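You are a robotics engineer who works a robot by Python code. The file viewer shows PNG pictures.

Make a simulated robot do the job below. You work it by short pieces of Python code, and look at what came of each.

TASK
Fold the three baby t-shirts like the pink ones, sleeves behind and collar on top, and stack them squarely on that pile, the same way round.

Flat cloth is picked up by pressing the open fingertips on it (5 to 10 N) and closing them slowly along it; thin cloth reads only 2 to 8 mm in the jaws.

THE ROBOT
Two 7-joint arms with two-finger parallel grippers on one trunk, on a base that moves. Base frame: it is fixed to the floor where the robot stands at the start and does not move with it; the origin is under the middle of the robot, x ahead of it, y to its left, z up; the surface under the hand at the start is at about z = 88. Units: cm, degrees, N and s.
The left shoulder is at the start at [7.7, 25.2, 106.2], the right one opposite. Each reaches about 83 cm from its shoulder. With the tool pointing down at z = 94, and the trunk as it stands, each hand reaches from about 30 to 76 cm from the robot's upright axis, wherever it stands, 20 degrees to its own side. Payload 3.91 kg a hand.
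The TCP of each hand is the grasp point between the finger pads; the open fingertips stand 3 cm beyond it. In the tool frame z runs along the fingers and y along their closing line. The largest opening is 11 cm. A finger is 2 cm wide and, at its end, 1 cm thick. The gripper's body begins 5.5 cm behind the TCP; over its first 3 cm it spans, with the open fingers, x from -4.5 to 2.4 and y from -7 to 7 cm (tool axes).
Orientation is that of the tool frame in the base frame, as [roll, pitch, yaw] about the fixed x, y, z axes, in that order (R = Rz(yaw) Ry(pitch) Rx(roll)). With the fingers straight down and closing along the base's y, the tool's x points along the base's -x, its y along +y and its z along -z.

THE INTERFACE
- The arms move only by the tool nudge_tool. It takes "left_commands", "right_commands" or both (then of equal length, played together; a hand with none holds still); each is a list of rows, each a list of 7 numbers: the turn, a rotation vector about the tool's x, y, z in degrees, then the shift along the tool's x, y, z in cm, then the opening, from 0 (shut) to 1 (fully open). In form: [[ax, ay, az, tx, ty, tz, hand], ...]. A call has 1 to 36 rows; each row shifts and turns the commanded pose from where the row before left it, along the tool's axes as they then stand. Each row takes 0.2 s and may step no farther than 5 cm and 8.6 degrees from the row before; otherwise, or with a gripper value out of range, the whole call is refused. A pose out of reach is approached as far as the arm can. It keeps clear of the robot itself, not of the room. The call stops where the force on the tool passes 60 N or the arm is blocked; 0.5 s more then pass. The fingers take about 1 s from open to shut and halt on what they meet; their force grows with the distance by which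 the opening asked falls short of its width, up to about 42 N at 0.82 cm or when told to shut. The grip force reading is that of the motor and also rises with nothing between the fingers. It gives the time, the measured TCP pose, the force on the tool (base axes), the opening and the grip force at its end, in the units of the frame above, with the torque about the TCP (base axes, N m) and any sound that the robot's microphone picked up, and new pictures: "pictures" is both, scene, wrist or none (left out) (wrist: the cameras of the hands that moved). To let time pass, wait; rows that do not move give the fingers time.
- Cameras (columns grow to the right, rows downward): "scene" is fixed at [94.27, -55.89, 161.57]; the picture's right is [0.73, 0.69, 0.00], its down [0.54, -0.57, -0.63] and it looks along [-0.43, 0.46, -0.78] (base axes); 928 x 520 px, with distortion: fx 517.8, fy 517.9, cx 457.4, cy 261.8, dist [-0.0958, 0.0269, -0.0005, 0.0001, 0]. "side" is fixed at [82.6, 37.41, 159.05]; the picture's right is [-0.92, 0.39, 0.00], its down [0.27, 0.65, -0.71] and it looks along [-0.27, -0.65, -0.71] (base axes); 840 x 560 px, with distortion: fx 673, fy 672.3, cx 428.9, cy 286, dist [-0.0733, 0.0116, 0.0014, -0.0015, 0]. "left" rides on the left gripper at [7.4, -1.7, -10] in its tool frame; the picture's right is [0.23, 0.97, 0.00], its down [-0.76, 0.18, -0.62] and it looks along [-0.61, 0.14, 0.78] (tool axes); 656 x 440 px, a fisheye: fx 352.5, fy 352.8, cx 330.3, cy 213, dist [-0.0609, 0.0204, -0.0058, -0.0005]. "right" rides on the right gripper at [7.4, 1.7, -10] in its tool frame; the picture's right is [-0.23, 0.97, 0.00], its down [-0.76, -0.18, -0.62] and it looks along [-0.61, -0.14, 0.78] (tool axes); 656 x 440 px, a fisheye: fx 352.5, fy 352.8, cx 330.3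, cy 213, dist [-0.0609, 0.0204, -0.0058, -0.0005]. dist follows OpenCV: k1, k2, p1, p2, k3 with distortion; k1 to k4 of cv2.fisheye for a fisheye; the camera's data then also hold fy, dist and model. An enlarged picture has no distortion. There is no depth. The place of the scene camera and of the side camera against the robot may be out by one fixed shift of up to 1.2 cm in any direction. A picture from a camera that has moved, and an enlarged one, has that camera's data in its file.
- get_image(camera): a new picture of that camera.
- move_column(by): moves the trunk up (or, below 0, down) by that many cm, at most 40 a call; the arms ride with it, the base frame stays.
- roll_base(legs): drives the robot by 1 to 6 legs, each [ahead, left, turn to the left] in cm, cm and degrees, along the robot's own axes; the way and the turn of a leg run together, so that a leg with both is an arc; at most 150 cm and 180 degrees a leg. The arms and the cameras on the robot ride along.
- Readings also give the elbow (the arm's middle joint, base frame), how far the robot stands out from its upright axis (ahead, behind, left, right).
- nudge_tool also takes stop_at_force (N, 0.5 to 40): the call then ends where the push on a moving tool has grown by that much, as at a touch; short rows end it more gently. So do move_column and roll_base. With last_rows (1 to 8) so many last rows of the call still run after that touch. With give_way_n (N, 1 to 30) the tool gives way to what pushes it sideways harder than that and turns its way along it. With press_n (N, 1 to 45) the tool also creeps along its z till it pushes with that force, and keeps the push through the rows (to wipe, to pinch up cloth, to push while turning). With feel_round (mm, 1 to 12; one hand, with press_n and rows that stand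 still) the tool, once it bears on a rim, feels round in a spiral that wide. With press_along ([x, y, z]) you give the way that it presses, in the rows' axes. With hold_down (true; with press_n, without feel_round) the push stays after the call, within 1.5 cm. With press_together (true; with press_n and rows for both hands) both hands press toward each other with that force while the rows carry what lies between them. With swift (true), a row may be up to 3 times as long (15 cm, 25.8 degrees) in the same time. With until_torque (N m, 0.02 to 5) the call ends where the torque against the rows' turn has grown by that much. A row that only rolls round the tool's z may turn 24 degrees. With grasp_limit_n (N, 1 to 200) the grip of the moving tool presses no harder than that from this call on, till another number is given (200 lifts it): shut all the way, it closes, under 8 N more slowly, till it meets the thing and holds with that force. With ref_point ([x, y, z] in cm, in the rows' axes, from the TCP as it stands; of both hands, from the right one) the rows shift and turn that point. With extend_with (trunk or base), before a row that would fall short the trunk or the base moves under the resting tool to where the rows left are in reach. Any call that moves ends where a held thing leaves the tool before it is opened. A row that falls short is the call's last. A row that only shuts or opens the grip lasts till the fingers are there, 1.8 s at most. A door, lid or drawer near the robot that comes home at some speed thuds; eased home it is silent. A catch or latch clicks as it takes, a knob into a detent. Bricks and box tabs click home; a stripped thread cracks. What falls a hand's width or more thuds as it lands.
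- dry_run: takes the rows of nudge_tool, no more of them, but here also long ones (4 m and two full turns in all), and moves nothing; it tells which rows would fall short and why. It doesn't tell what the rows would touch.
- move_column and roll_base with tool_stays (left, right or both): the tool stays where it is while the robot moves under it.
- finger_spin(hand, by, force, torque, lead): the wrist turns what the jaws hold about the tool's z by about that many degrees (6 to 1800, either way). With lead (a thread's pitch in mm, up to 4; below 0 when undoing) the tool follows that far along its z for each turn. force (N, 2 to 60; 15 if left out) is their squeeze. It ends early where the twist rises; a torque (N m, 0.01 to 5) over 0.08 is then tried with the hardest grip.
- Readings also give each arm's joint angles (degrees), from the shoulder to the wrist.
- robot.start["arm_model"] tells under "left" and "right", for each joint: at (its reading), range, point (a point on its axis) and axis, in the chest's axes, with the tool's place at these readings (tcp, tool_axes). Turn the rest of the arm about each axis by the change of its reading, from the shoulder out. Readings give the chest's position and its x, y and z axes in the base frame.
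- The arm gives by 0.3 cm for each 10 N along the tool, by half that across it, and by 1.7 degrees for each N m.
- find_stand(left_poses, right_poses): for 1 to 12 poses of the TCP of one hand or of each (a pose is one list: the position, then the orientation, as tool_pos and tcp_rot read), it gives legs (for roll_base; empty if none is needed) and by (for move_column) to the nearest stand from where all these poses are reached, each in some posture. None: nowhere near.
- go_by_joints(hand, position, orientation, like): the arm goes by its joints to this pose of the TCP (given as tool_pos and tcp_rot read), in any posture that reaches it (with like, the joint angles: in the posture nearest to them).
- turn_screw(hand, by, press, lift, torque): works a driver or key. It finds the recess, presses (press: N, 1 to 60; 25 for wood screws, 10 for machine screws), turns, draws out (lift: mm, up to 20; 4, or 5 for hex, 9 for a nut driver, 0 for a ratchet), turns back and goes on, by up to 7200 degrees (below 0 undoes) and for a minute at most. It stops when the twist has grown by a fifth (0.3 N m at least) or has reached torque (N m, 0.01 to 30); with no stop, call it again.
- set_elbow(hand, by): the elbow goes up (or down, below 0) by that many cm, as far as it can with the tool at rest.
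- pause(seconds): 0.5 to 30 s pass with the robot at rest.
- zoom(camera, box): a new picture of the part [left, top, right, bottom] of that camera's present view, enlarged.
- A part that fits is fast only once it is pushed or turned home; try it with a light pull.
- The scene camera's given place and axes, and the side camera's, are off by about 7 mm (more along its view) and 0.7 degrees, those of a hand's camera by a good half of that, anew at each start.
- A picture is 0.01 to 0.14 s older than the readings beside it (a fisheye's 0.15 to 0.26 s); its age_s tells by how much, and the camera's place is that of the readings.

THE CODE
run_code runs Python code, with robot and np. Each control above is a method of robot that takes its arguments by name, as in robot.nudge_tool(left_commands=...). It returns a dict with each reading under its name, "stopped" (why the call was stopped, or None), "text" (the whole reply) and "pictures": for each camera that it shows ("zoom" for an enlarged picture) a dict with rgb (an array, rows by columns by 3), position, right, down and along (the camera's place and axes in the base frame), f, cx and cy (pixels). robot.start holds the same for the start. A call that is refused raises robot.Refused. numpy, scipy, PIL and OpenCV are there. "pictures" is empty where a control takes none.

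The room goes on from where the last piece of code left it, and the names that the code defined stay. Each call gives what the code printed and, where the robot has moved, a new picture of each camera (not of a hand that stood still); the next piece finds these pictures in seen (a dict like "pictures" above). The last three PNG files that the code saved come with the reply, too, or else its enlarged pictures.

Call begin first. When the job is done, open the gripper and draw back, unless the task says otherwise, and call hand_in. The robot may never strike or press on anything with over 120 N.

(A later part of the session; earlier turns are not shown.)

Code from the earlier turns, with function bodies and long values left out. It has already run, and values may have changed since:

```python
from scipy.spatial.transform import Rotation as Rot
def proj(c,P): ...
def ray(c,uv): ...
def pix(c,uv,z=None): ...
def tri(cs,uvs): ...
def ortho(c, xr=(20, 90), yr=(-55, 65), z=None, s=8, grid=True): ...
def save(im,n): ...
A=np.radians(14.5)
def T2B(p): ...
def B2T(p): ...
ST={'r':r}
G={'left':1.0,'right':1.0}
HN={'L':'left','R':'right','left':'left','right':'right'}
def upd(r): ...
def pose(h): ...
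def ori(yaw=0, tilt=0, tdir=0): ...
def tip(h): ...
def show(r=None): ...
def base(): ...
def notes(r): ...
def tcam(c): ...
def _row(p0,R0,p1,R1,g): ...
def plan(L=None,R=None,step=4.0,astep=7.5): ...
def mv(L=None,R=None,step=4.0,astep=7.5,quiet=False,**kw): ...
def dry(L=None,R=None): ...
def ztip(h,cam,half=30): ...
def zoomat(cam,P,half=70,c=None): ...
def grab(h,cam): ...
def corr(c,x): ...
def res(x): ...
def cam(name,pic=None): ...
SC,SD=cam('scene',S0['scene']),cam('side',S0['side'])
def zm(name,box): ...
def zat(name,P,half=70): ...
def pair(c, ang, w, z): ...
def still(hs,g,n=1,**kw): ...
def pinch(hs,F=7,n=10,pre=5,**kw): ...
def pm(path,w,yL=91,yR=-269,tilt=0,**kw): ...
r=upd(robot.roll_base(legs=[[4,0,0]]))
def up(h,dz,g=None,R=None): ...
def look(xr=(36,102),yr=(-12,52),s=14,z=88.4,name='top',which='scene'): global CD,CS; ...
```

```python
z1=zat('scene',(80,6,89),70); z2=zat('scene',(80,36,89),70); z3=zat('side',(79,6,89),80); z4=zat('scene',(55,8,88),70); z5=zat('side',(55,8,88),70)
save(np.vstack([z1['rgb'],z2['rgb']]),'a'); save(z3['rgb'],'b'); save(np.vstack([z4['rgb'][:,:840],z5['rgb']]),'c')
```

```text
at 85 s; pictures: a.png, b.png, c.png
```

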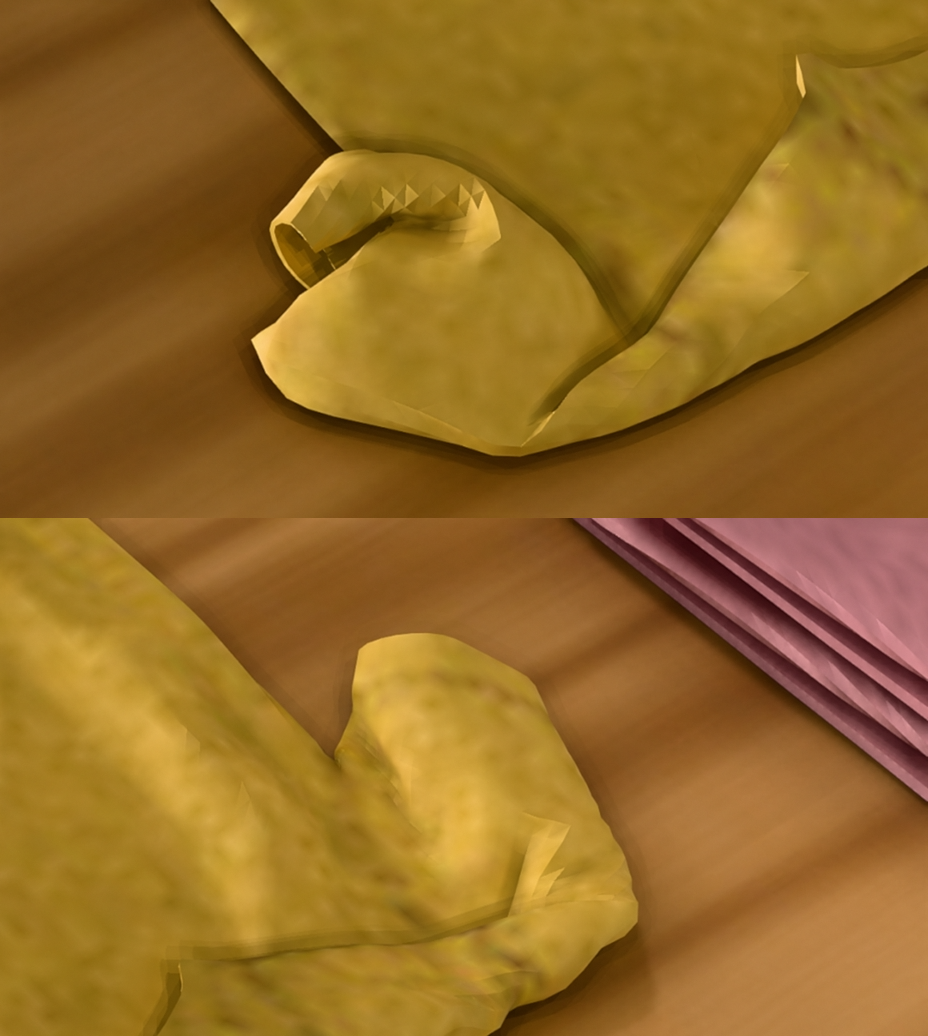

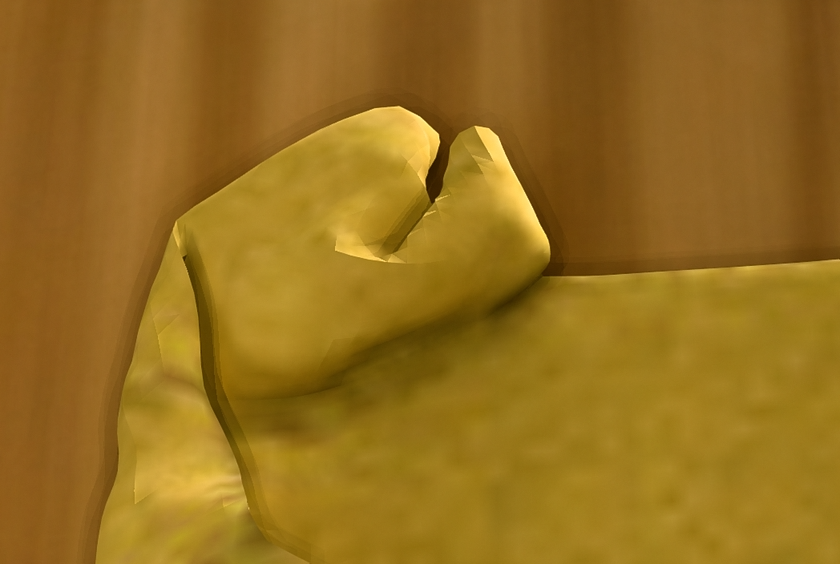

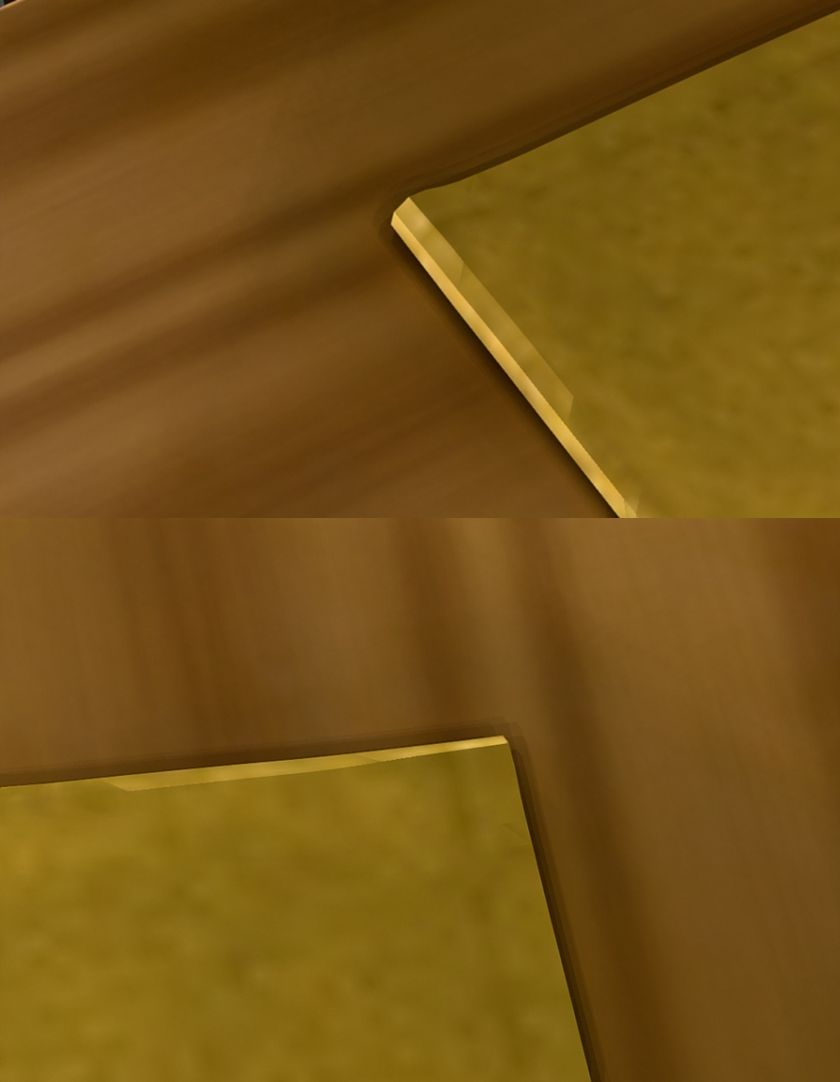

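```python
def rel(hs,D,n,g=None,pre=0,post=0,**kw):
    hs=[HN[h] for h in hs]; rows={}
    for i,h in enumerate(hs):
        d=np.array(D[i] if np.ndim(D)==2 else D,float); R=pose(h)[1]; g1=G[h] if g is None else g
        rows[h+'_commands']=[[0,0,0,0,0,0,float(G[h])]]*pre+[[0,0,0,*map(float,R.T@d/n),float(G[h]+(g1-G[h])*(k+1)/n)] for k in range(n)]+[[0,0,0,0,0,0,float(g1)]]*post
        G[h]=g1
    r=upd(robot.nudge_tool(**rows,**kw)); notes(r); show(r); return r
mv(L=[((56,36,100),ori(90),.3),((57.5,30,94),),((57.5,30,89),)],R=[((54,0,104),ori(-180),.3),((57,11,94),),((57,11,89),)],step=3)
rel('LR',[(-9.8,0,0),(-9,0,0)],12,pre=6,press_n=3)
mv(up('L',6),up('R',6),quiet=True)
def park(yL=90,yR=-180,g=.4):
    mv(L=((tip('L')[0],max(tip('L')[1],30),max(tip('L')[2],102)),None,g),R=((tip('R')[0],min(tip('R')[1],10),max(tip('R')[2],104)),None,g),quiet=True)
    mv(L=((52,52,108),ori(yL)),R=((45,-16,112),ori(yR)),quiet=True)
park();look();
```

```text
L tip [57.72 30.08 88.98] z [ 0.    0.01 -1.  ] y [-1.  0. -0.] F [ 0.1  0.2 -0.3] w 3.3 gf 0.1 q [103, 32, -106, 119, -102, 76, -1] elb [ 54.  60. 119.]
R tip [57.06 11.19 89.13] z [ 0.  0. -1.] y [ 0. -1. -0.] F [-0.1 -0.4 -0.2] w 3.26 gf 0.1 q [112, 23, -117, 117, -96, 66, 94] elb [ 56. -17. 124.]
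L tip [47.98 30.03 88.28] z [ 0.01  0.01 -1.  ] y [-1.    0.   -0.01] F [1.9 0.4 2.7] w 3.3 gf 0.1 q [99, 32, -109, 136, -111, 80, 17] elb [ 54.  60. 118.]
R tip [48.06 11.1  88.25] z [ 0.    0.01 -1.  ] y [ 0.   -1.   -0.01] F [1.  1.  3.3] w 3.26 gf 0.0 q [109, 22, -118, 132, -107, 68, 113] elb [ 56. -16. 123.]
  !! left off by 13.3 cm 0.2 deg
  !! right off by 19.8 cm 0.2 deg
at 97 s; pictures: scene, right, left, side, top.png
```

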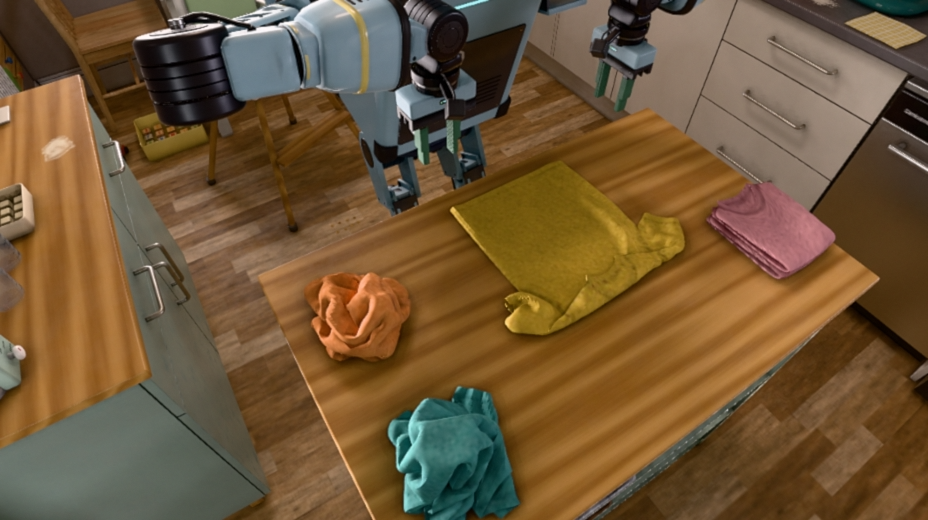

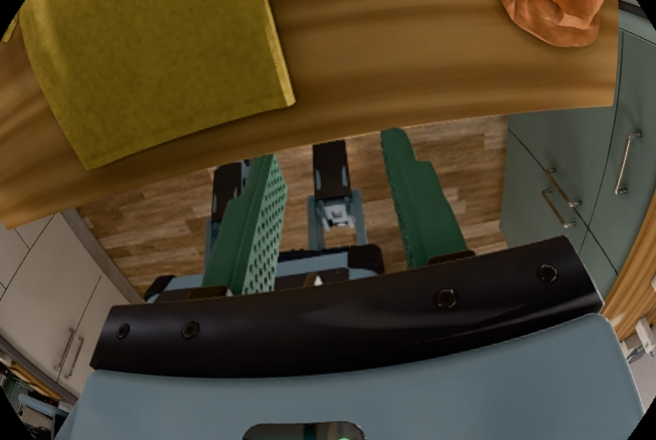

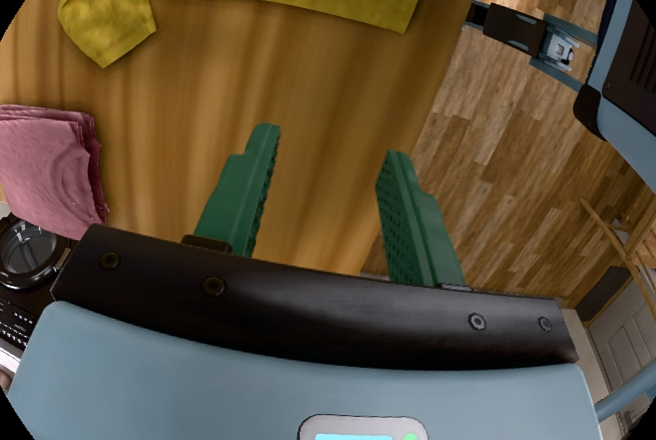

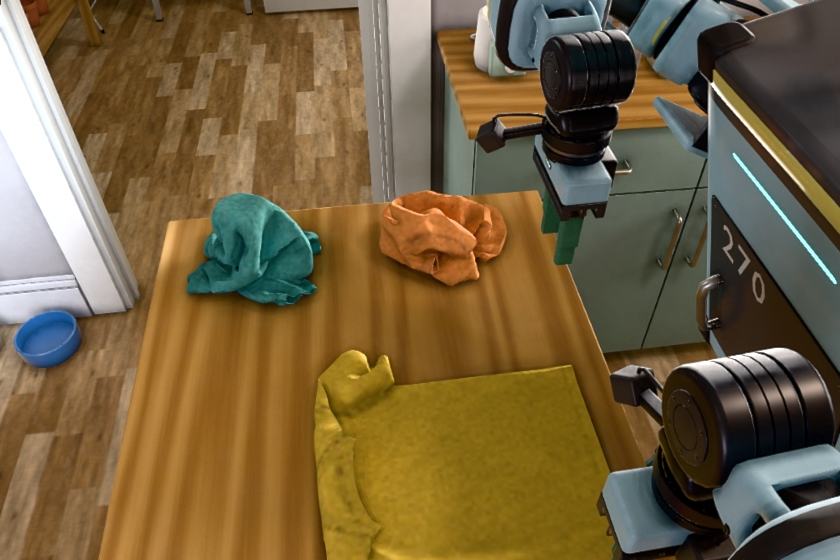

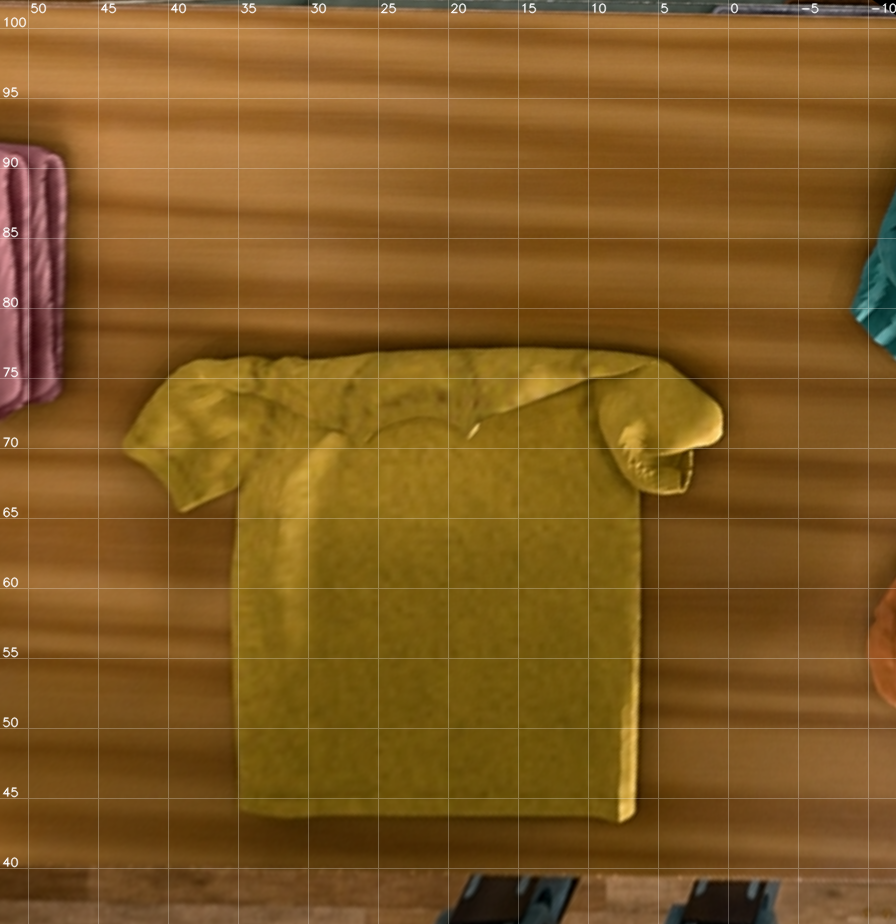

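```python
print(ST['r']['text']); show()
```

```text
time_s: 97.3
left_tool_pos: [58.03, 25.72, 107.42]
left_tcp_rot: [179.8, -0.1, -104.5]
left_contact_force: [-0.9, 0.0, 0.0]
left_moment: [0.03, 0.01, -0.01]
left_grip_width: 4.4
left_gripper_force: 0.0
left_joint angles: [117.6, 56.0, -90.2, 143.1, -79.1, 90.4, -2.7]
left_elbow: [61.42, 56.36, 125.75]
right_tool_pos: [46.74, -9.14, 109.35]
right_tcp_rot: [179.9, -0.1, -14.6]
right_contact_force: [0.3, -0.6, -0.1]
right_moment: [-0.01, 0.01, -0.01]
right_grip_width: 4.35
right_gripper_force: 0.1
right_joint angles: [132.0, 45.1, -99.3, 144.1, -72.4, 81.1, 96.1]
right_elbow: [39.4, -38.87, 132.21]
right hand out of reach, approached as far as the arm can: row 3 (row 3: joint 4 at its end (1 is at the shoulder); short by 4.0 cm and 0.0 degrees)
left joints allow a turn about the tool's z of: [170.0, -170.0]
right joints allow a turn about the tool's z of: [80.0, -270.0]
trunk travel left (down, up): [-47.5, 4.0]
robot x, y, heading: [25.13, 13.06, -14.4]
stands out: [36.5, 28.0, 57.4, 53.5]
chest position: [26.74, 12.64, 122.33]
chest axes: [[0.9268, -0.2413, -0.2878], [0.252, 0.9677, 0.0001], [0.2784, -0.0726, 0.9577]]
L tip [ 49.73  39.43 104.42] z [-0. -0. -1.] y [-1.  0.  0.] F [-0.9 -0.2  0. ] w 4.4 gf 0.0 q [118, 56, -90, 143, -79, 90, -3] elb [ 45.  70. 126.]
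R tip [ 47.54   2.85 106.35] z [ 0. -0. -1.] y [-0. -1.  0.] F [ 0.4 -0.5 -0.1] w 4.35 gf 0.1 q [132, 45, -99, 144, -72, 81, 96] elb [ 48. -28. 132.]
at 97 s; pictures: none, as the robot has not moved
```

```python
def notes(r):
    for l in r['text'].split('\n'):
        k=l.split(':')[0]
        if (k not in r and l.strip()) or 'reach' in k or 'short' in l: print('  >>',l)
r=upd(robot.roll_base(legs=[[-4,1,0]])); base(); notes(r)
mv(L=[((51,28,98),ori(150),.7),((50,24,93),ori(180)),((50,24,88.9),)],R=[((62,4,102),ori(-180),.62),((72,18,96),),((73,22.2,91),)],step=3)
still('L',.7,n=6,press_n=5); show()
r=rel('R',(0,0,-1.6),4)
r=rel('R',(5,0,0),8,pre=6,press_n=1.5)
```

```text
base(T) [17.1 20.1] head 0.0 chest [ 18.9  20.  122.4] [0.9265, -0.2413, -0.2888] trunk [-47.2, 4.2] out [36.7, 28.0, 57.4, 53.5]
L tip [50.03 23.94 88.9 ] z [-0.  0. -1.] y [ 0. -1. -0.] F [-0.6 -0.9  1. ] w 7.7 gf 0.0 q [100, 20, -104, 119, -103, 79, 100] elb [ 53.  54. 117.]
R tip [72.88 22.15 91.13] z [ 0.  0. -1.] y [ 0. -1. -0.] F [-0.3  0.  -1.1] w 6.84 gf 0.2 q [104, -2, -104, 55, -84, 77, 56] elb [ 54.  -1. 120.]
L tip [50.12 24.12 88.19] z [ 0.  0. -1.] y [ 0. -1. -0.] F [-0.3  1.1  5.7] w 7.7 gf 0.1 q [99, 20, -104, 118, -104, 79, 100] elb [ 52.  54. 117.]
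R tip [72.84 22.17 91.11] z [ 0.  0. -1.] y [ 0. -1. -0.] F [0.4 0.  0.5] w 6.84 gf 0.0 q [104, -2, -104, 55, -84, 77, 56] elb [ 53.  -1. 120.]
L tip [50.12 24.12 88.2 ] z [ 0.  0. -1.] y [ 0. -1. -0.] F [0.4 2.  4.6] w 7.7 gf 0.1 q [99, 20, -104, 118, -104, 79, 100] elb [ 52.  54. 117.]
R tip [72.75 22.12 89.58] z [ 0.  0. -1.] y [ 0. -1. -0.] F [ 0.3 -0.   0.1] w 6.84 gf 0.1 q [103, -3, -105, 53, -84, 76, 56] elb [ 53.  -1. 119.]
  >> right hand out of reach, approached as far as the arm can: row 14 (row 14: the arm would meet the robot's body; short by 0.1 cm and 0.0 degrees)
L tip [50.13 24.11 88.2 ] z [ 0.  0. -1.] y [ 0. -1. -0.] F [-0.7  1.9  5.1] w 7.69 gf 0.0 q [99, 20, -104, 118, -104, 79, 100] elb [ 53.  54. 117.]
R tip [77.68 22.1  88.72] z [ 0.  0. -1.] y [ 0. -1. -0.] F [ 0.2 -0.4  0. ] w 6.84 gf 0.1 q [97, -18, -103, 15, -82, 79, 33] elb [ 51.   8. 116.]
at 110 s; pictures: scene, right, left, side
```

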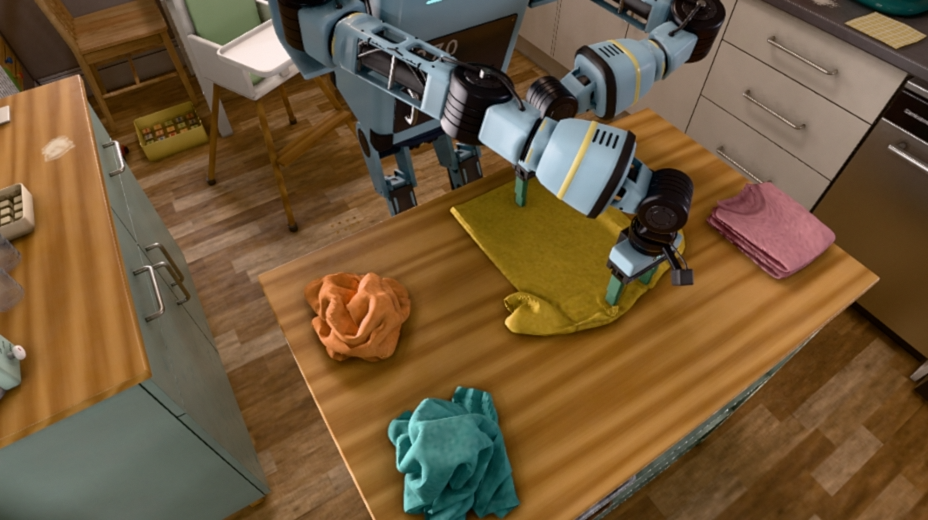

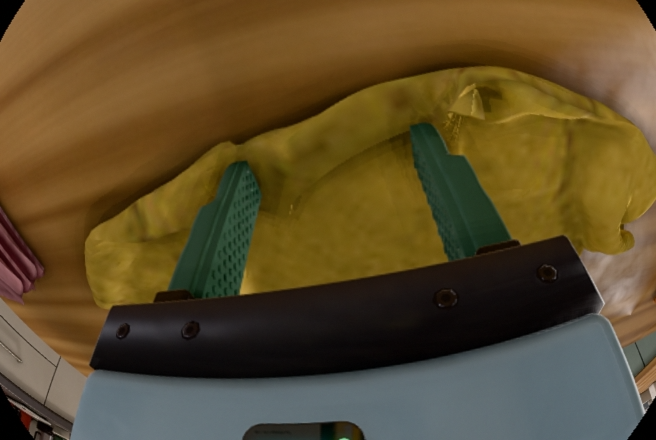

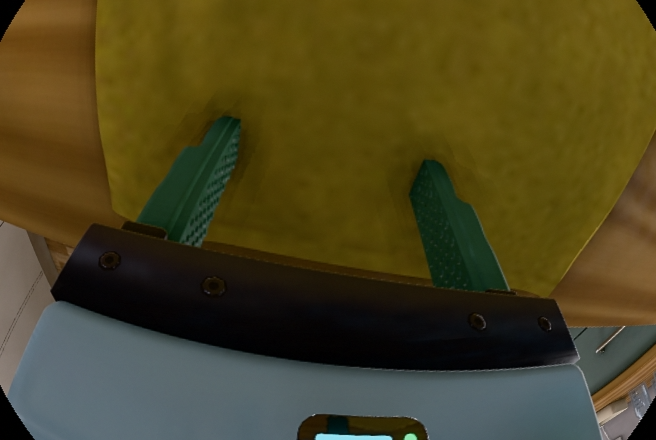

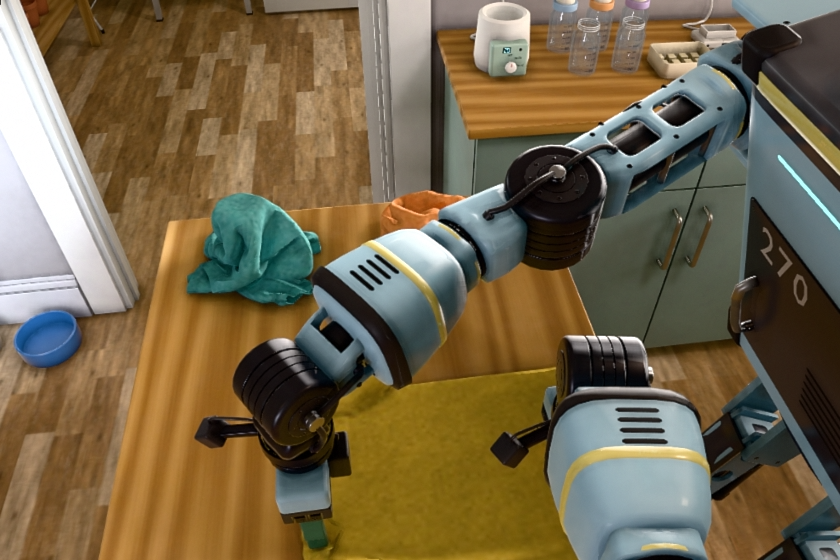

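```python
mv(R=[((79.5,22.1,88.8),ori(-180,10,0)),((82.5,22.1,88.8),ori(-180,19,0)),((85.5,22.1,88.8),ori(-180,27,0))],step=1,astep=3)
mv(R=up('R',5),quiet=True)
```

```text
L tip [50.13 24.11 88.2 ] z [ 0.  0. -1.] y [ 0. -1. -0.] F [-0.6  0.6  5.3] w 7.7 gf 0.2 q [100, 20, -104, 118, -104, 79, 100] elb [ 52.  54. 117.]
R tip [85.56 22.23 88.8 ] z [ 0.45 -0.   -0.89] y [-0. -1.  0.] F [-0.7 -0.1  0.6] w 6.84 gf 0.2 q [100, -11, -111, 34, -100, 56, 54] elb [ 52.   3. 117.]
at 114 s; pictures: scene, right, side
```

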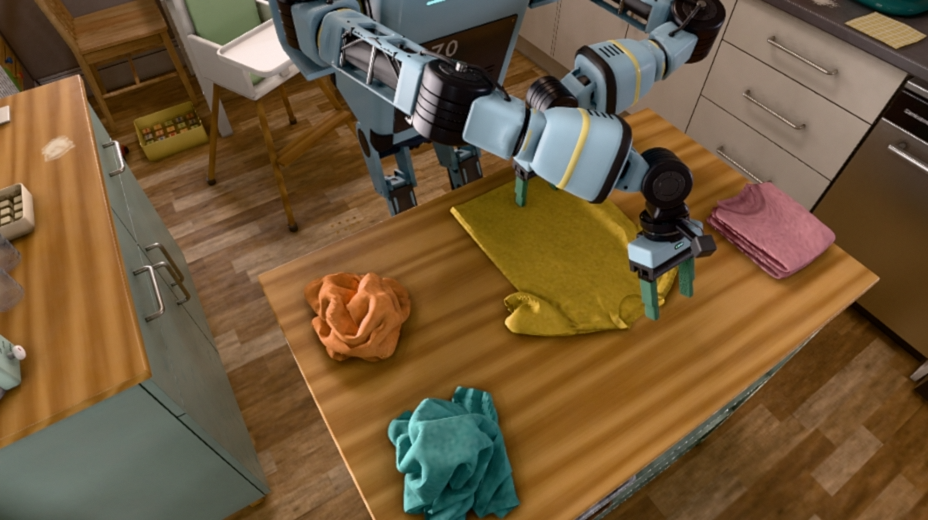

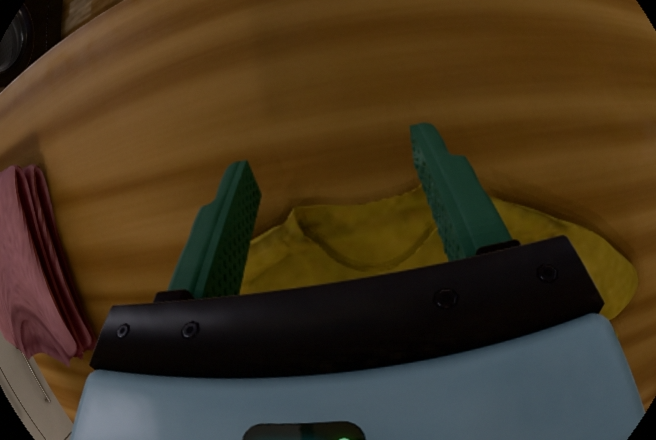

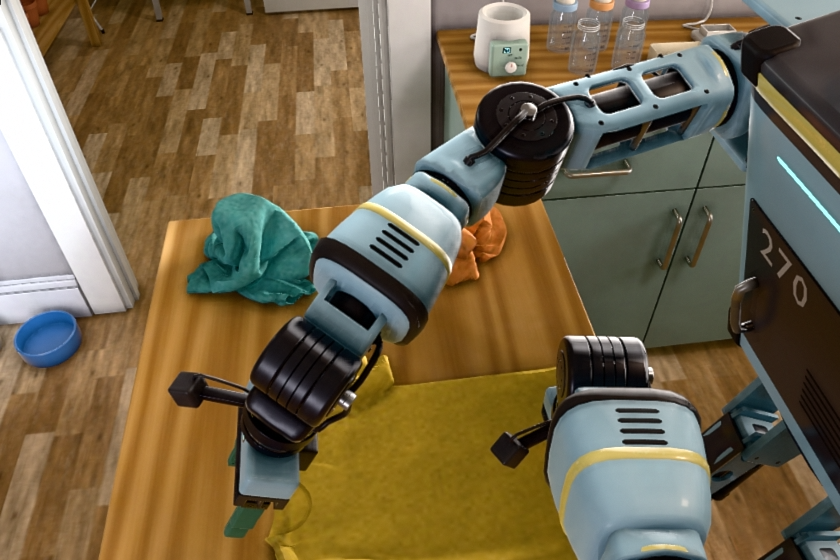

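```python
mv(R=((72,0,104),ori(-180)),quiet=True)
mv(L=up('L',6),quiet=True)
def park(yL=180,yR=-180,g=.4):
    mv(L=((tip('L')[0],max(tip('L')[1],30),max(tip('L')[2],100)),None,g),R=((tip('R')[0],min(tip('R')[1],10),max(tip('R')[2],104)),None,g),quiet=True)
    b=B2T([*ST['r']['robot x, y, heading'][:2],0])
    mv(L=((b[0]+38,b[1]+34,108),ori(yL)),R=((b[0]+33,b[1]-36,114),ori(yR)),quiet=True)
park();look();
z1=zat('scene',(76,20,89),130);save(z1['rgb'],'a')
```

```text
at 121 s; pictures: scene, right, left, side, top.png, a.png
```

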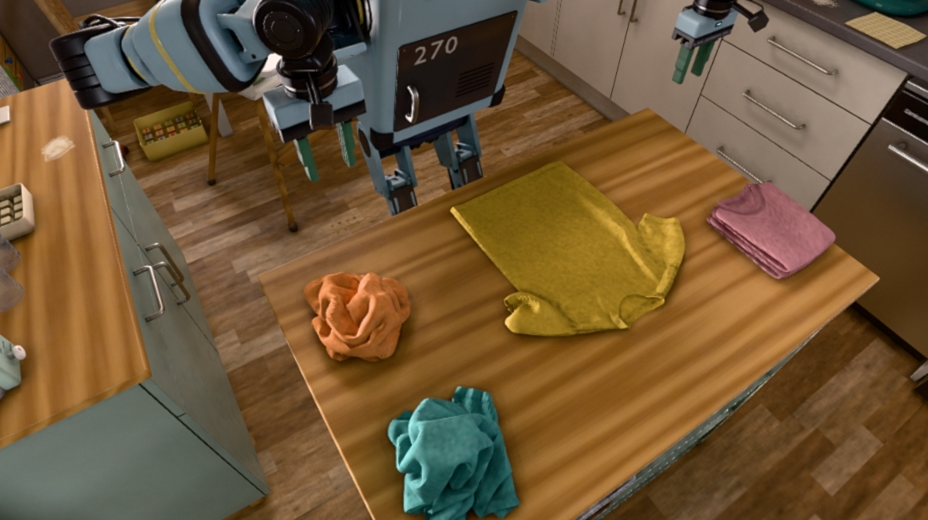

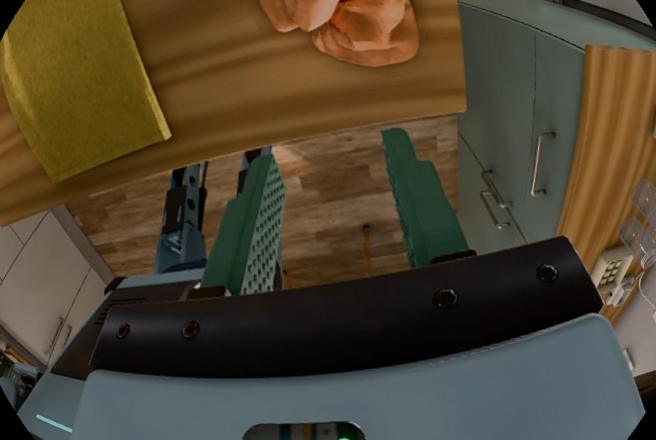

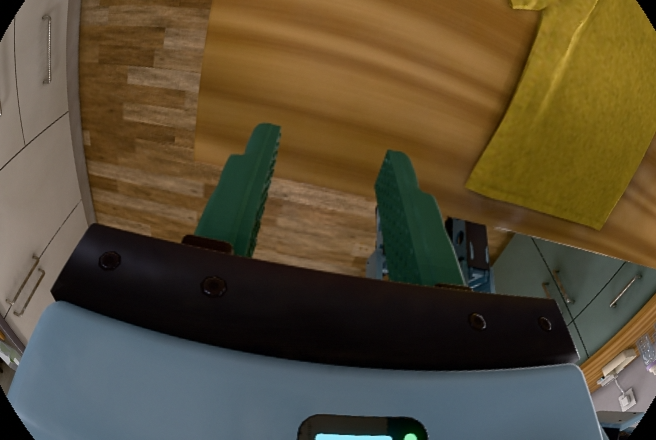

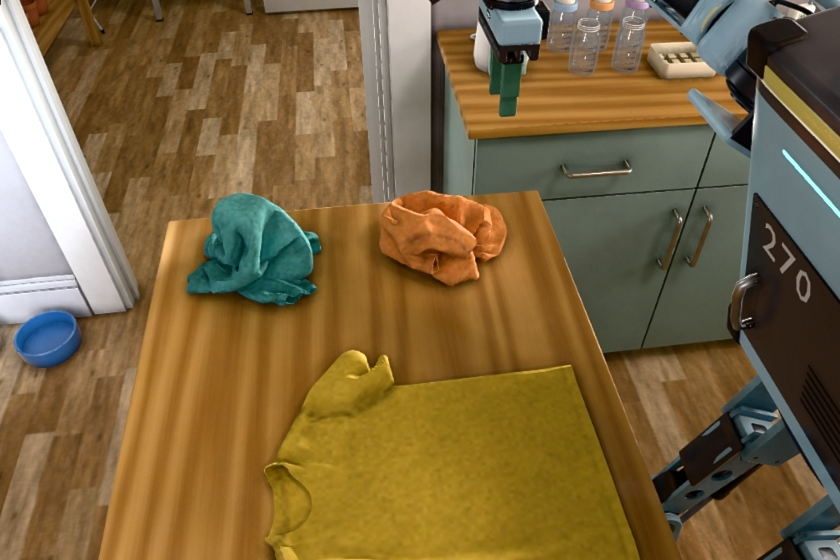

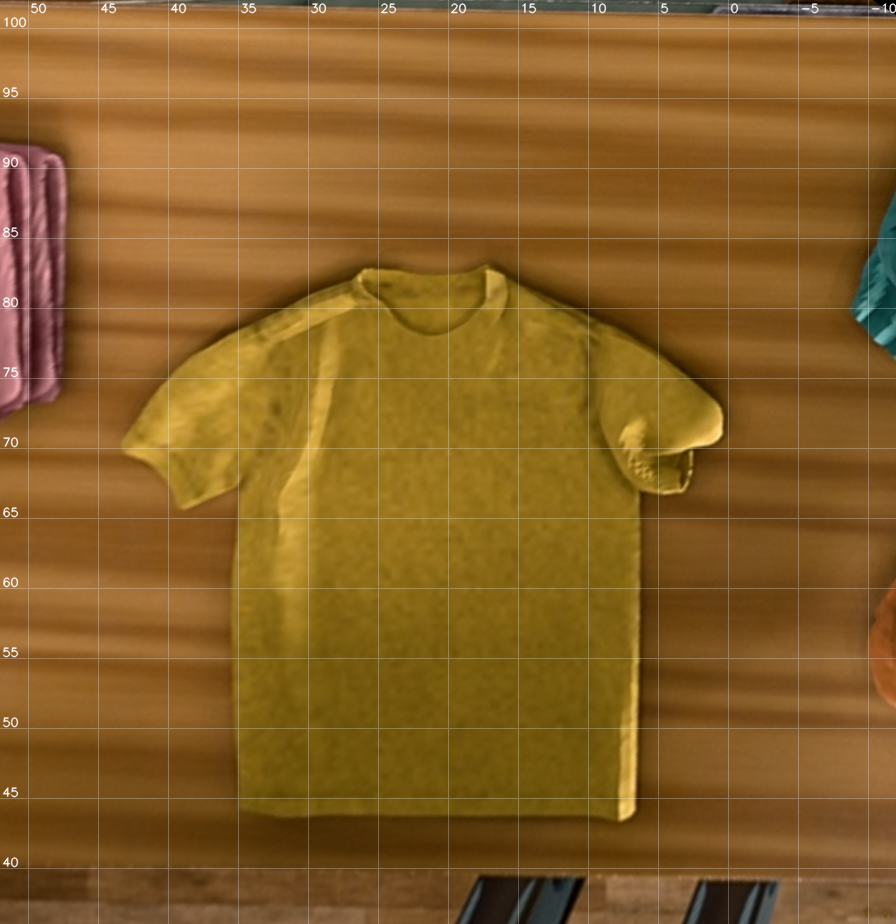

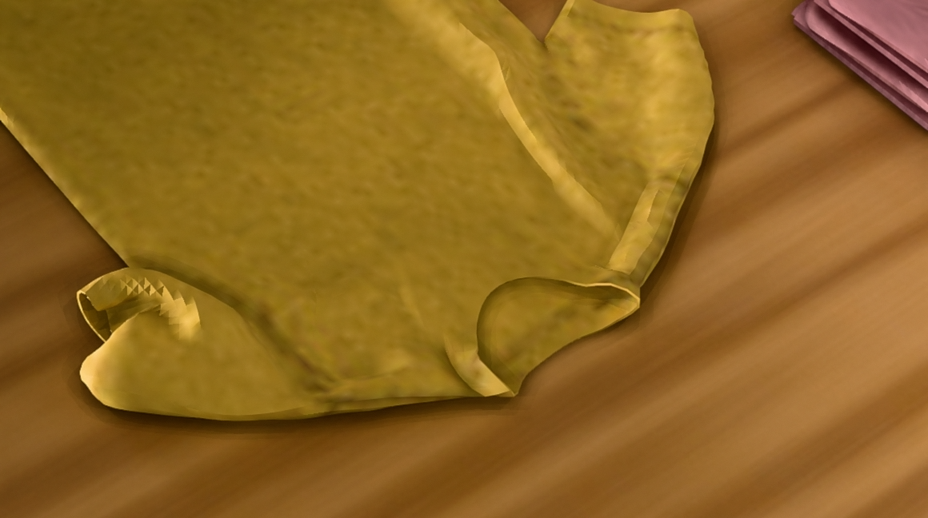

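```python
mv(R=[((60,2,104),ori(-90),1),((68,18,100),ori(0,5,0))],quiet=True)
z=zat('right',(80,21.5,88.5),110); save(z['rgb'],'a')
save(ortho(z,(70,88),(10,33),88.5,30),'b')
```

```text
at 126 s; pictures: scene, right, side, a.png, b.png
```

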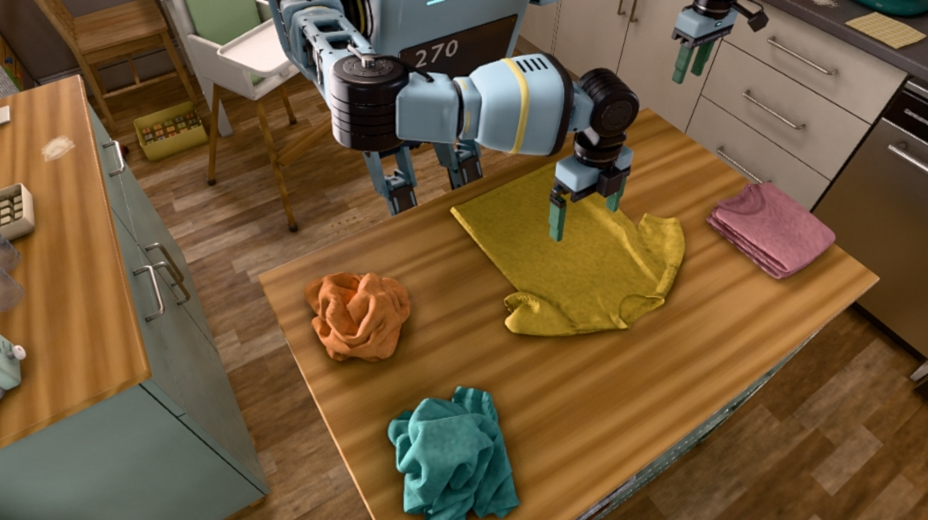

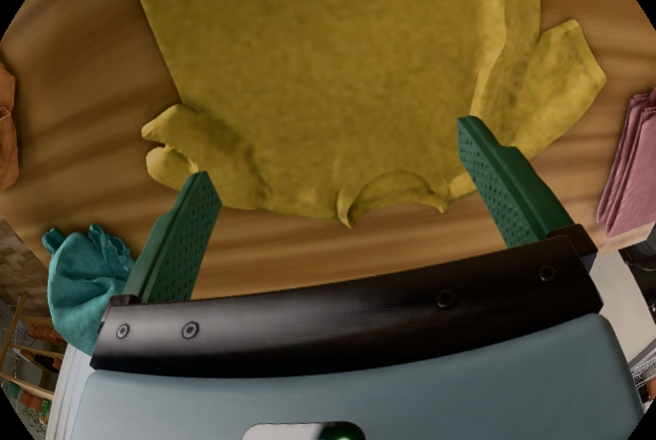

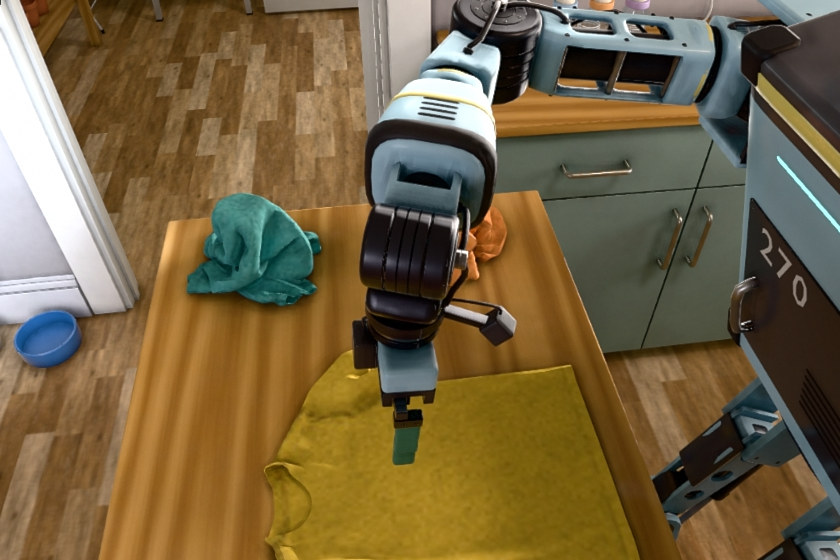

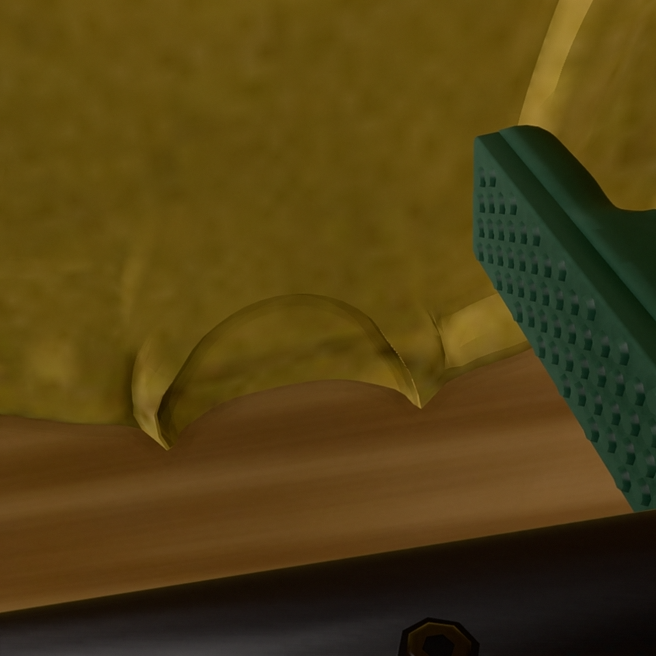

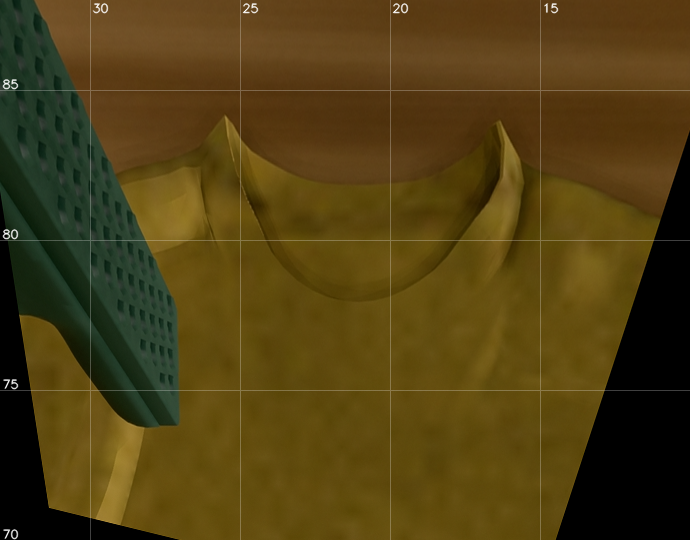

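```python
def swivel(h,ang,D=(0,0,0),n=None,F=5,pre=6):
    h=HN[h]; n=n or int(max(abs(ang)/4,np.linalg.norm(D)/0.8,3)); p,R=pose(h); rows=[[0,0,0,0,0,0,float(G[h])]]*pre; pp,RR=p,R
    for k in range(1,n+1):
        Rk=Rot.from_euler('z',ang*k/n,degrees=True).as_matrix()@R; pk=p+np.array(D)*k/n
        rows.append(_row(pp,RR,pk,Rk,G[h])); pp,RR=pk,Rk
    r=upd(robot.nudge_tool(**{h+'_commands':rows},press_n=F)); notes(r); show(r); return r
mv(R=[((64,21,94),ori(0)),((64,21,89),)],step=2.5,quiet=True)
swivel('R',-50,(1,0,0))
save(cam('scene')['rgb'],'a')
swivel('R',-48,(1,0,0),pre=1)
mv(R=up('R',8),quiet=True); park(); look();
```

```text
L tip [ 54.96  54.04 108.22] z [ 0.01 -0.   -1.  ] y [ 0. -1.  0.] F [-0.4  0.2 -1.2] w 4.36 gf 0.0 q [119, 72, -88, 122, -80, 99, 52] elb [ 34.  76. 125.]
R tip [65.06 21.13 88.19] z [ 0. -0. -1.] y [0.76 0.65 0.  ] F [ 0.2 -1.6  5.6] w 10.99 gf 0.0 q [101, 7, -103, 80, -93, 76, -57] elb [ 54.  -6. 118.]
L tip [ 55.11  53.84 108.09] z [ 0.01 -0.   -1.  ] y [ 0. -1.  0.] F [ 0.1  0.7 -0.3] w 4.36 gf 0.0 q [119, 71, -88, 122, -80, 99, 52] elb [ 34.  76. 125.]
R tip [66.05 21.17 88.19] z [ 0.  0. -1.] y [ 0.99 -0.13 -0.  ] F [-0.4  0.3  4.2] w 10.99 gf 0.0 q [100, 7, -101, 77, -94, 77, -11] elb [ 54.  -6. 118.]
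at 140 s; pictures: scene, right, left, side, a.png, top.png
```

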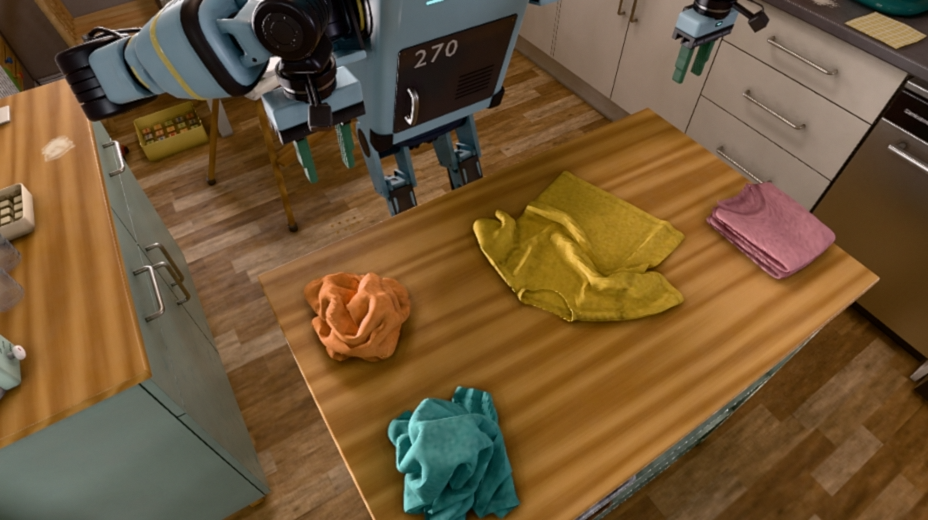

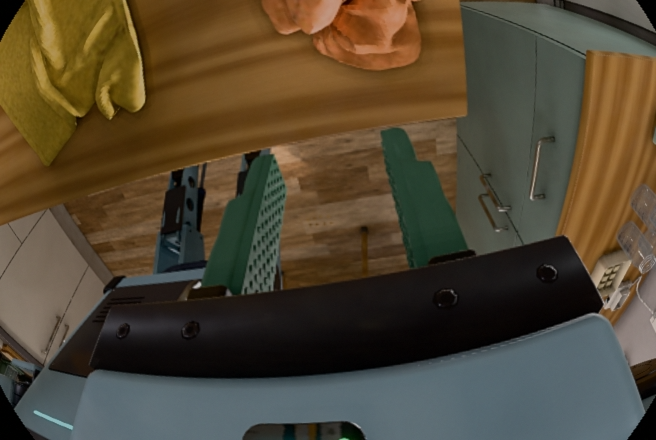

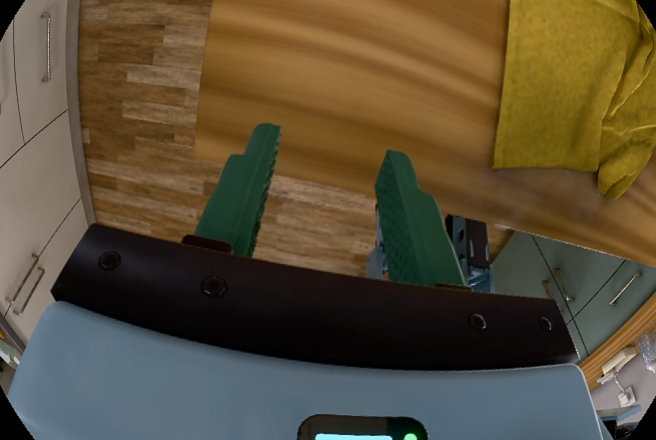

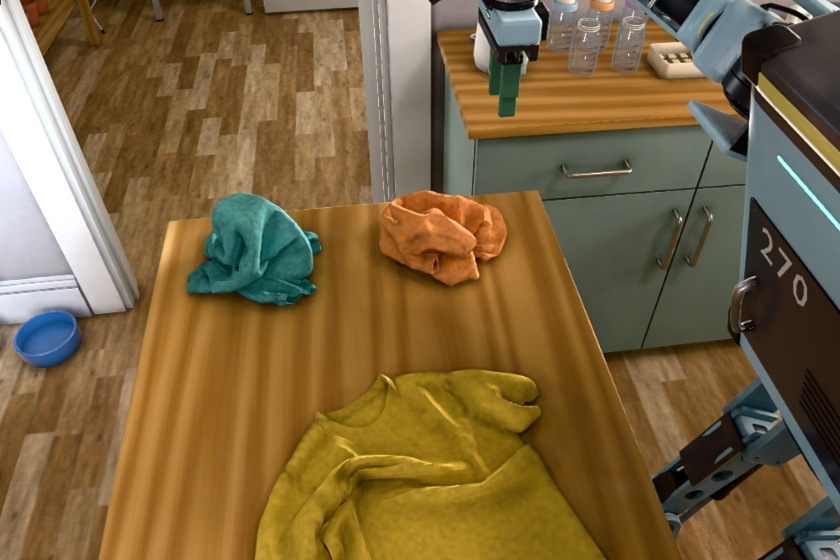

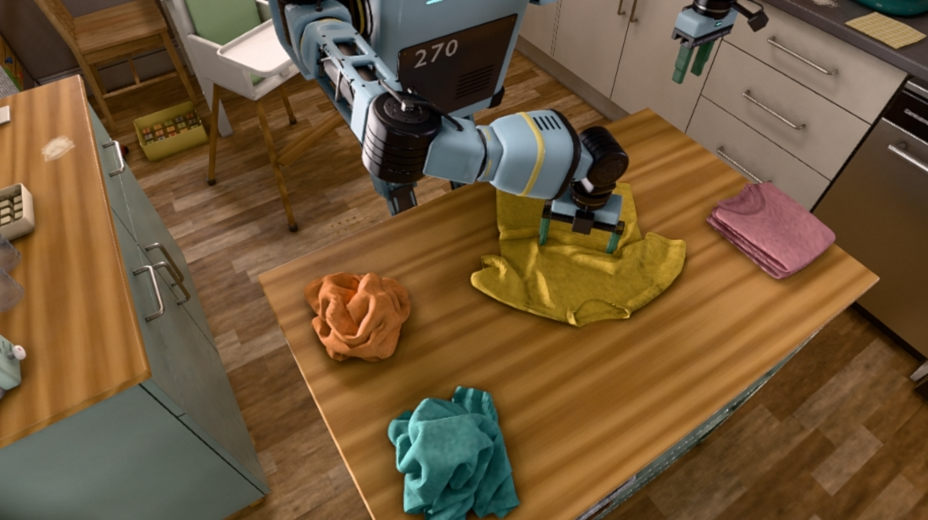

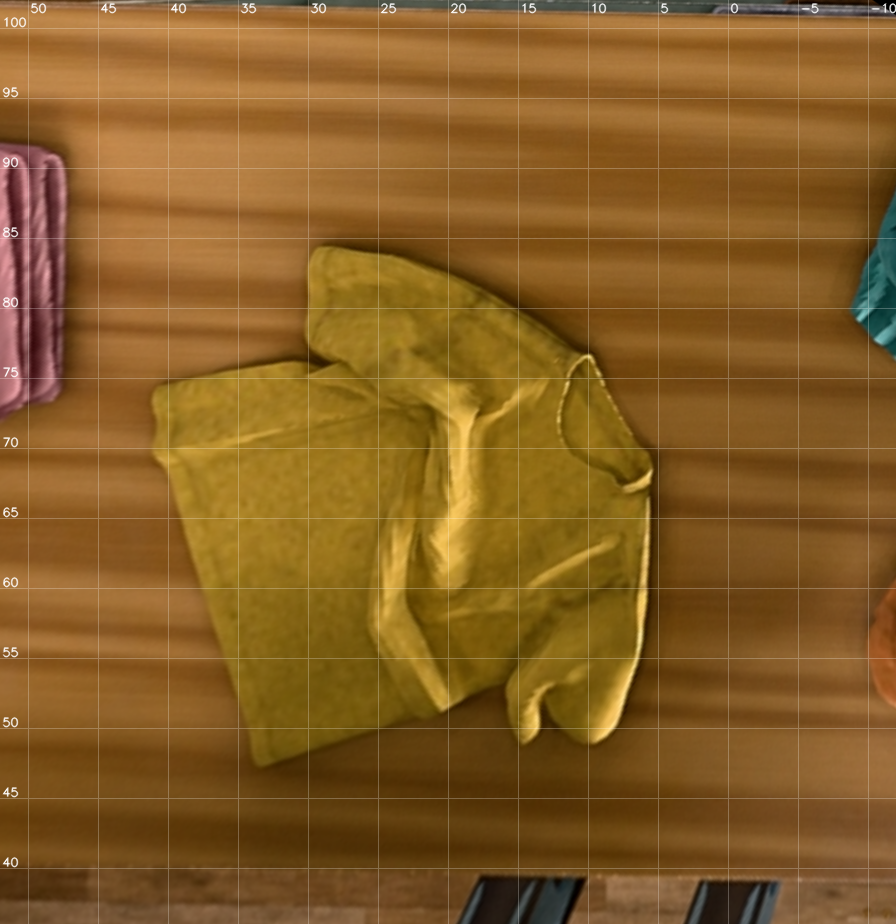

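```python
def goto(u,v,hd=0):
    x,y,h=ST['r']['robot x, y, heading']; b=B2T([x,y,0]); h=h+np.degrees(A)
    d=Rot.from_euler('z',-h,degrees=True).as_matrix()@np.array([u-b[0],v-b[1],0]); legs=[]
    if np.hypot(*d[:2])>0.5: legs.append([float(d[0]),float(d[1]),0])
    if abs(hd-h)>0.7: legs.append([0,0,float(hd-h)])
    if legs:
        r=upd(robot.roll_base(legs=legs)); notes(r)
        if r['stopped']: print('STOPPED',r['stopped'])
    return base()
goto(18,13)
mv(R=[((66,0,104),ori(-152),.27),((78.6,16.2,94),),((78.6,16.2,89.1),)],step=3,quiet=True)
save(cam('right')['rgb'],'a')
pinch('R')
mv(R=[((78.6,15,91),),((79,3.5,91),ori(-180))],step=1.5,astep=4)
```

```text
base(T) [18.2 13.1] head -0.1 chest [ 19.8  12.5 122.4] [0.9272, -0.2407, -0.2871] trunk [-47.3, 4.2] out [47.9, 28.0, 62.4, 64.1]
  >> right hand out of reach, approached as far as the arm can: row 19 (row 19: the arm would meet the robot's body; short by 2.4 cm and 0.0 degrees)
  !! right off by 4.8 cm 0.5 deg
  >> right hand out of reach, approached as far as the arm can: row 2 (row 2: the arm would meet the robot's body; short by 0.0 cm and 0.0 degrees)
L tip [ 56.02  46.93 107.95] z [-0.01 -0.   -1.  ] y [ 0. -1.  0.] F [ 0.7 -0.7 -0.5] w 4.36 gf 0.1 q [119, 72, -88, 122, -80, 99, 51] elb [ 35.  69. 125.]
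R tip [78.4  16.47 93.39] z [-0.   -0.01 -1.  ] y [ 0.47 -0.88  0.01] F [-0.2  0.5 -0.2] w 2.98 gf 0.1 q [101, -18, -96, 18, -87, 84, 8] elb [ 52.   1. 119.]
L tip [ 56.01  46.92 107.96] z [-0.01 -0.   -1.  ] y [ 0. -1.  0.] F [ 1.1 -0.3  0. ] w 4.36 gf 0.0 q [118, 72, -88, 122, -80, 99, 51] elb [ 35.  69. 125.]
R tip [79.04  3.49 90.92] z [ 0.    0.01 -1.  ] y [ 0.   -1.   -0.01] F [ 0.  -0.5 -1. ] w 0.02 gf 32.7 q [99, 10, -93, 52, -94, 82, 43] elb [ 54. -15. 117.]
at 150 s; pictures: scene, right, left, side, a.png
```

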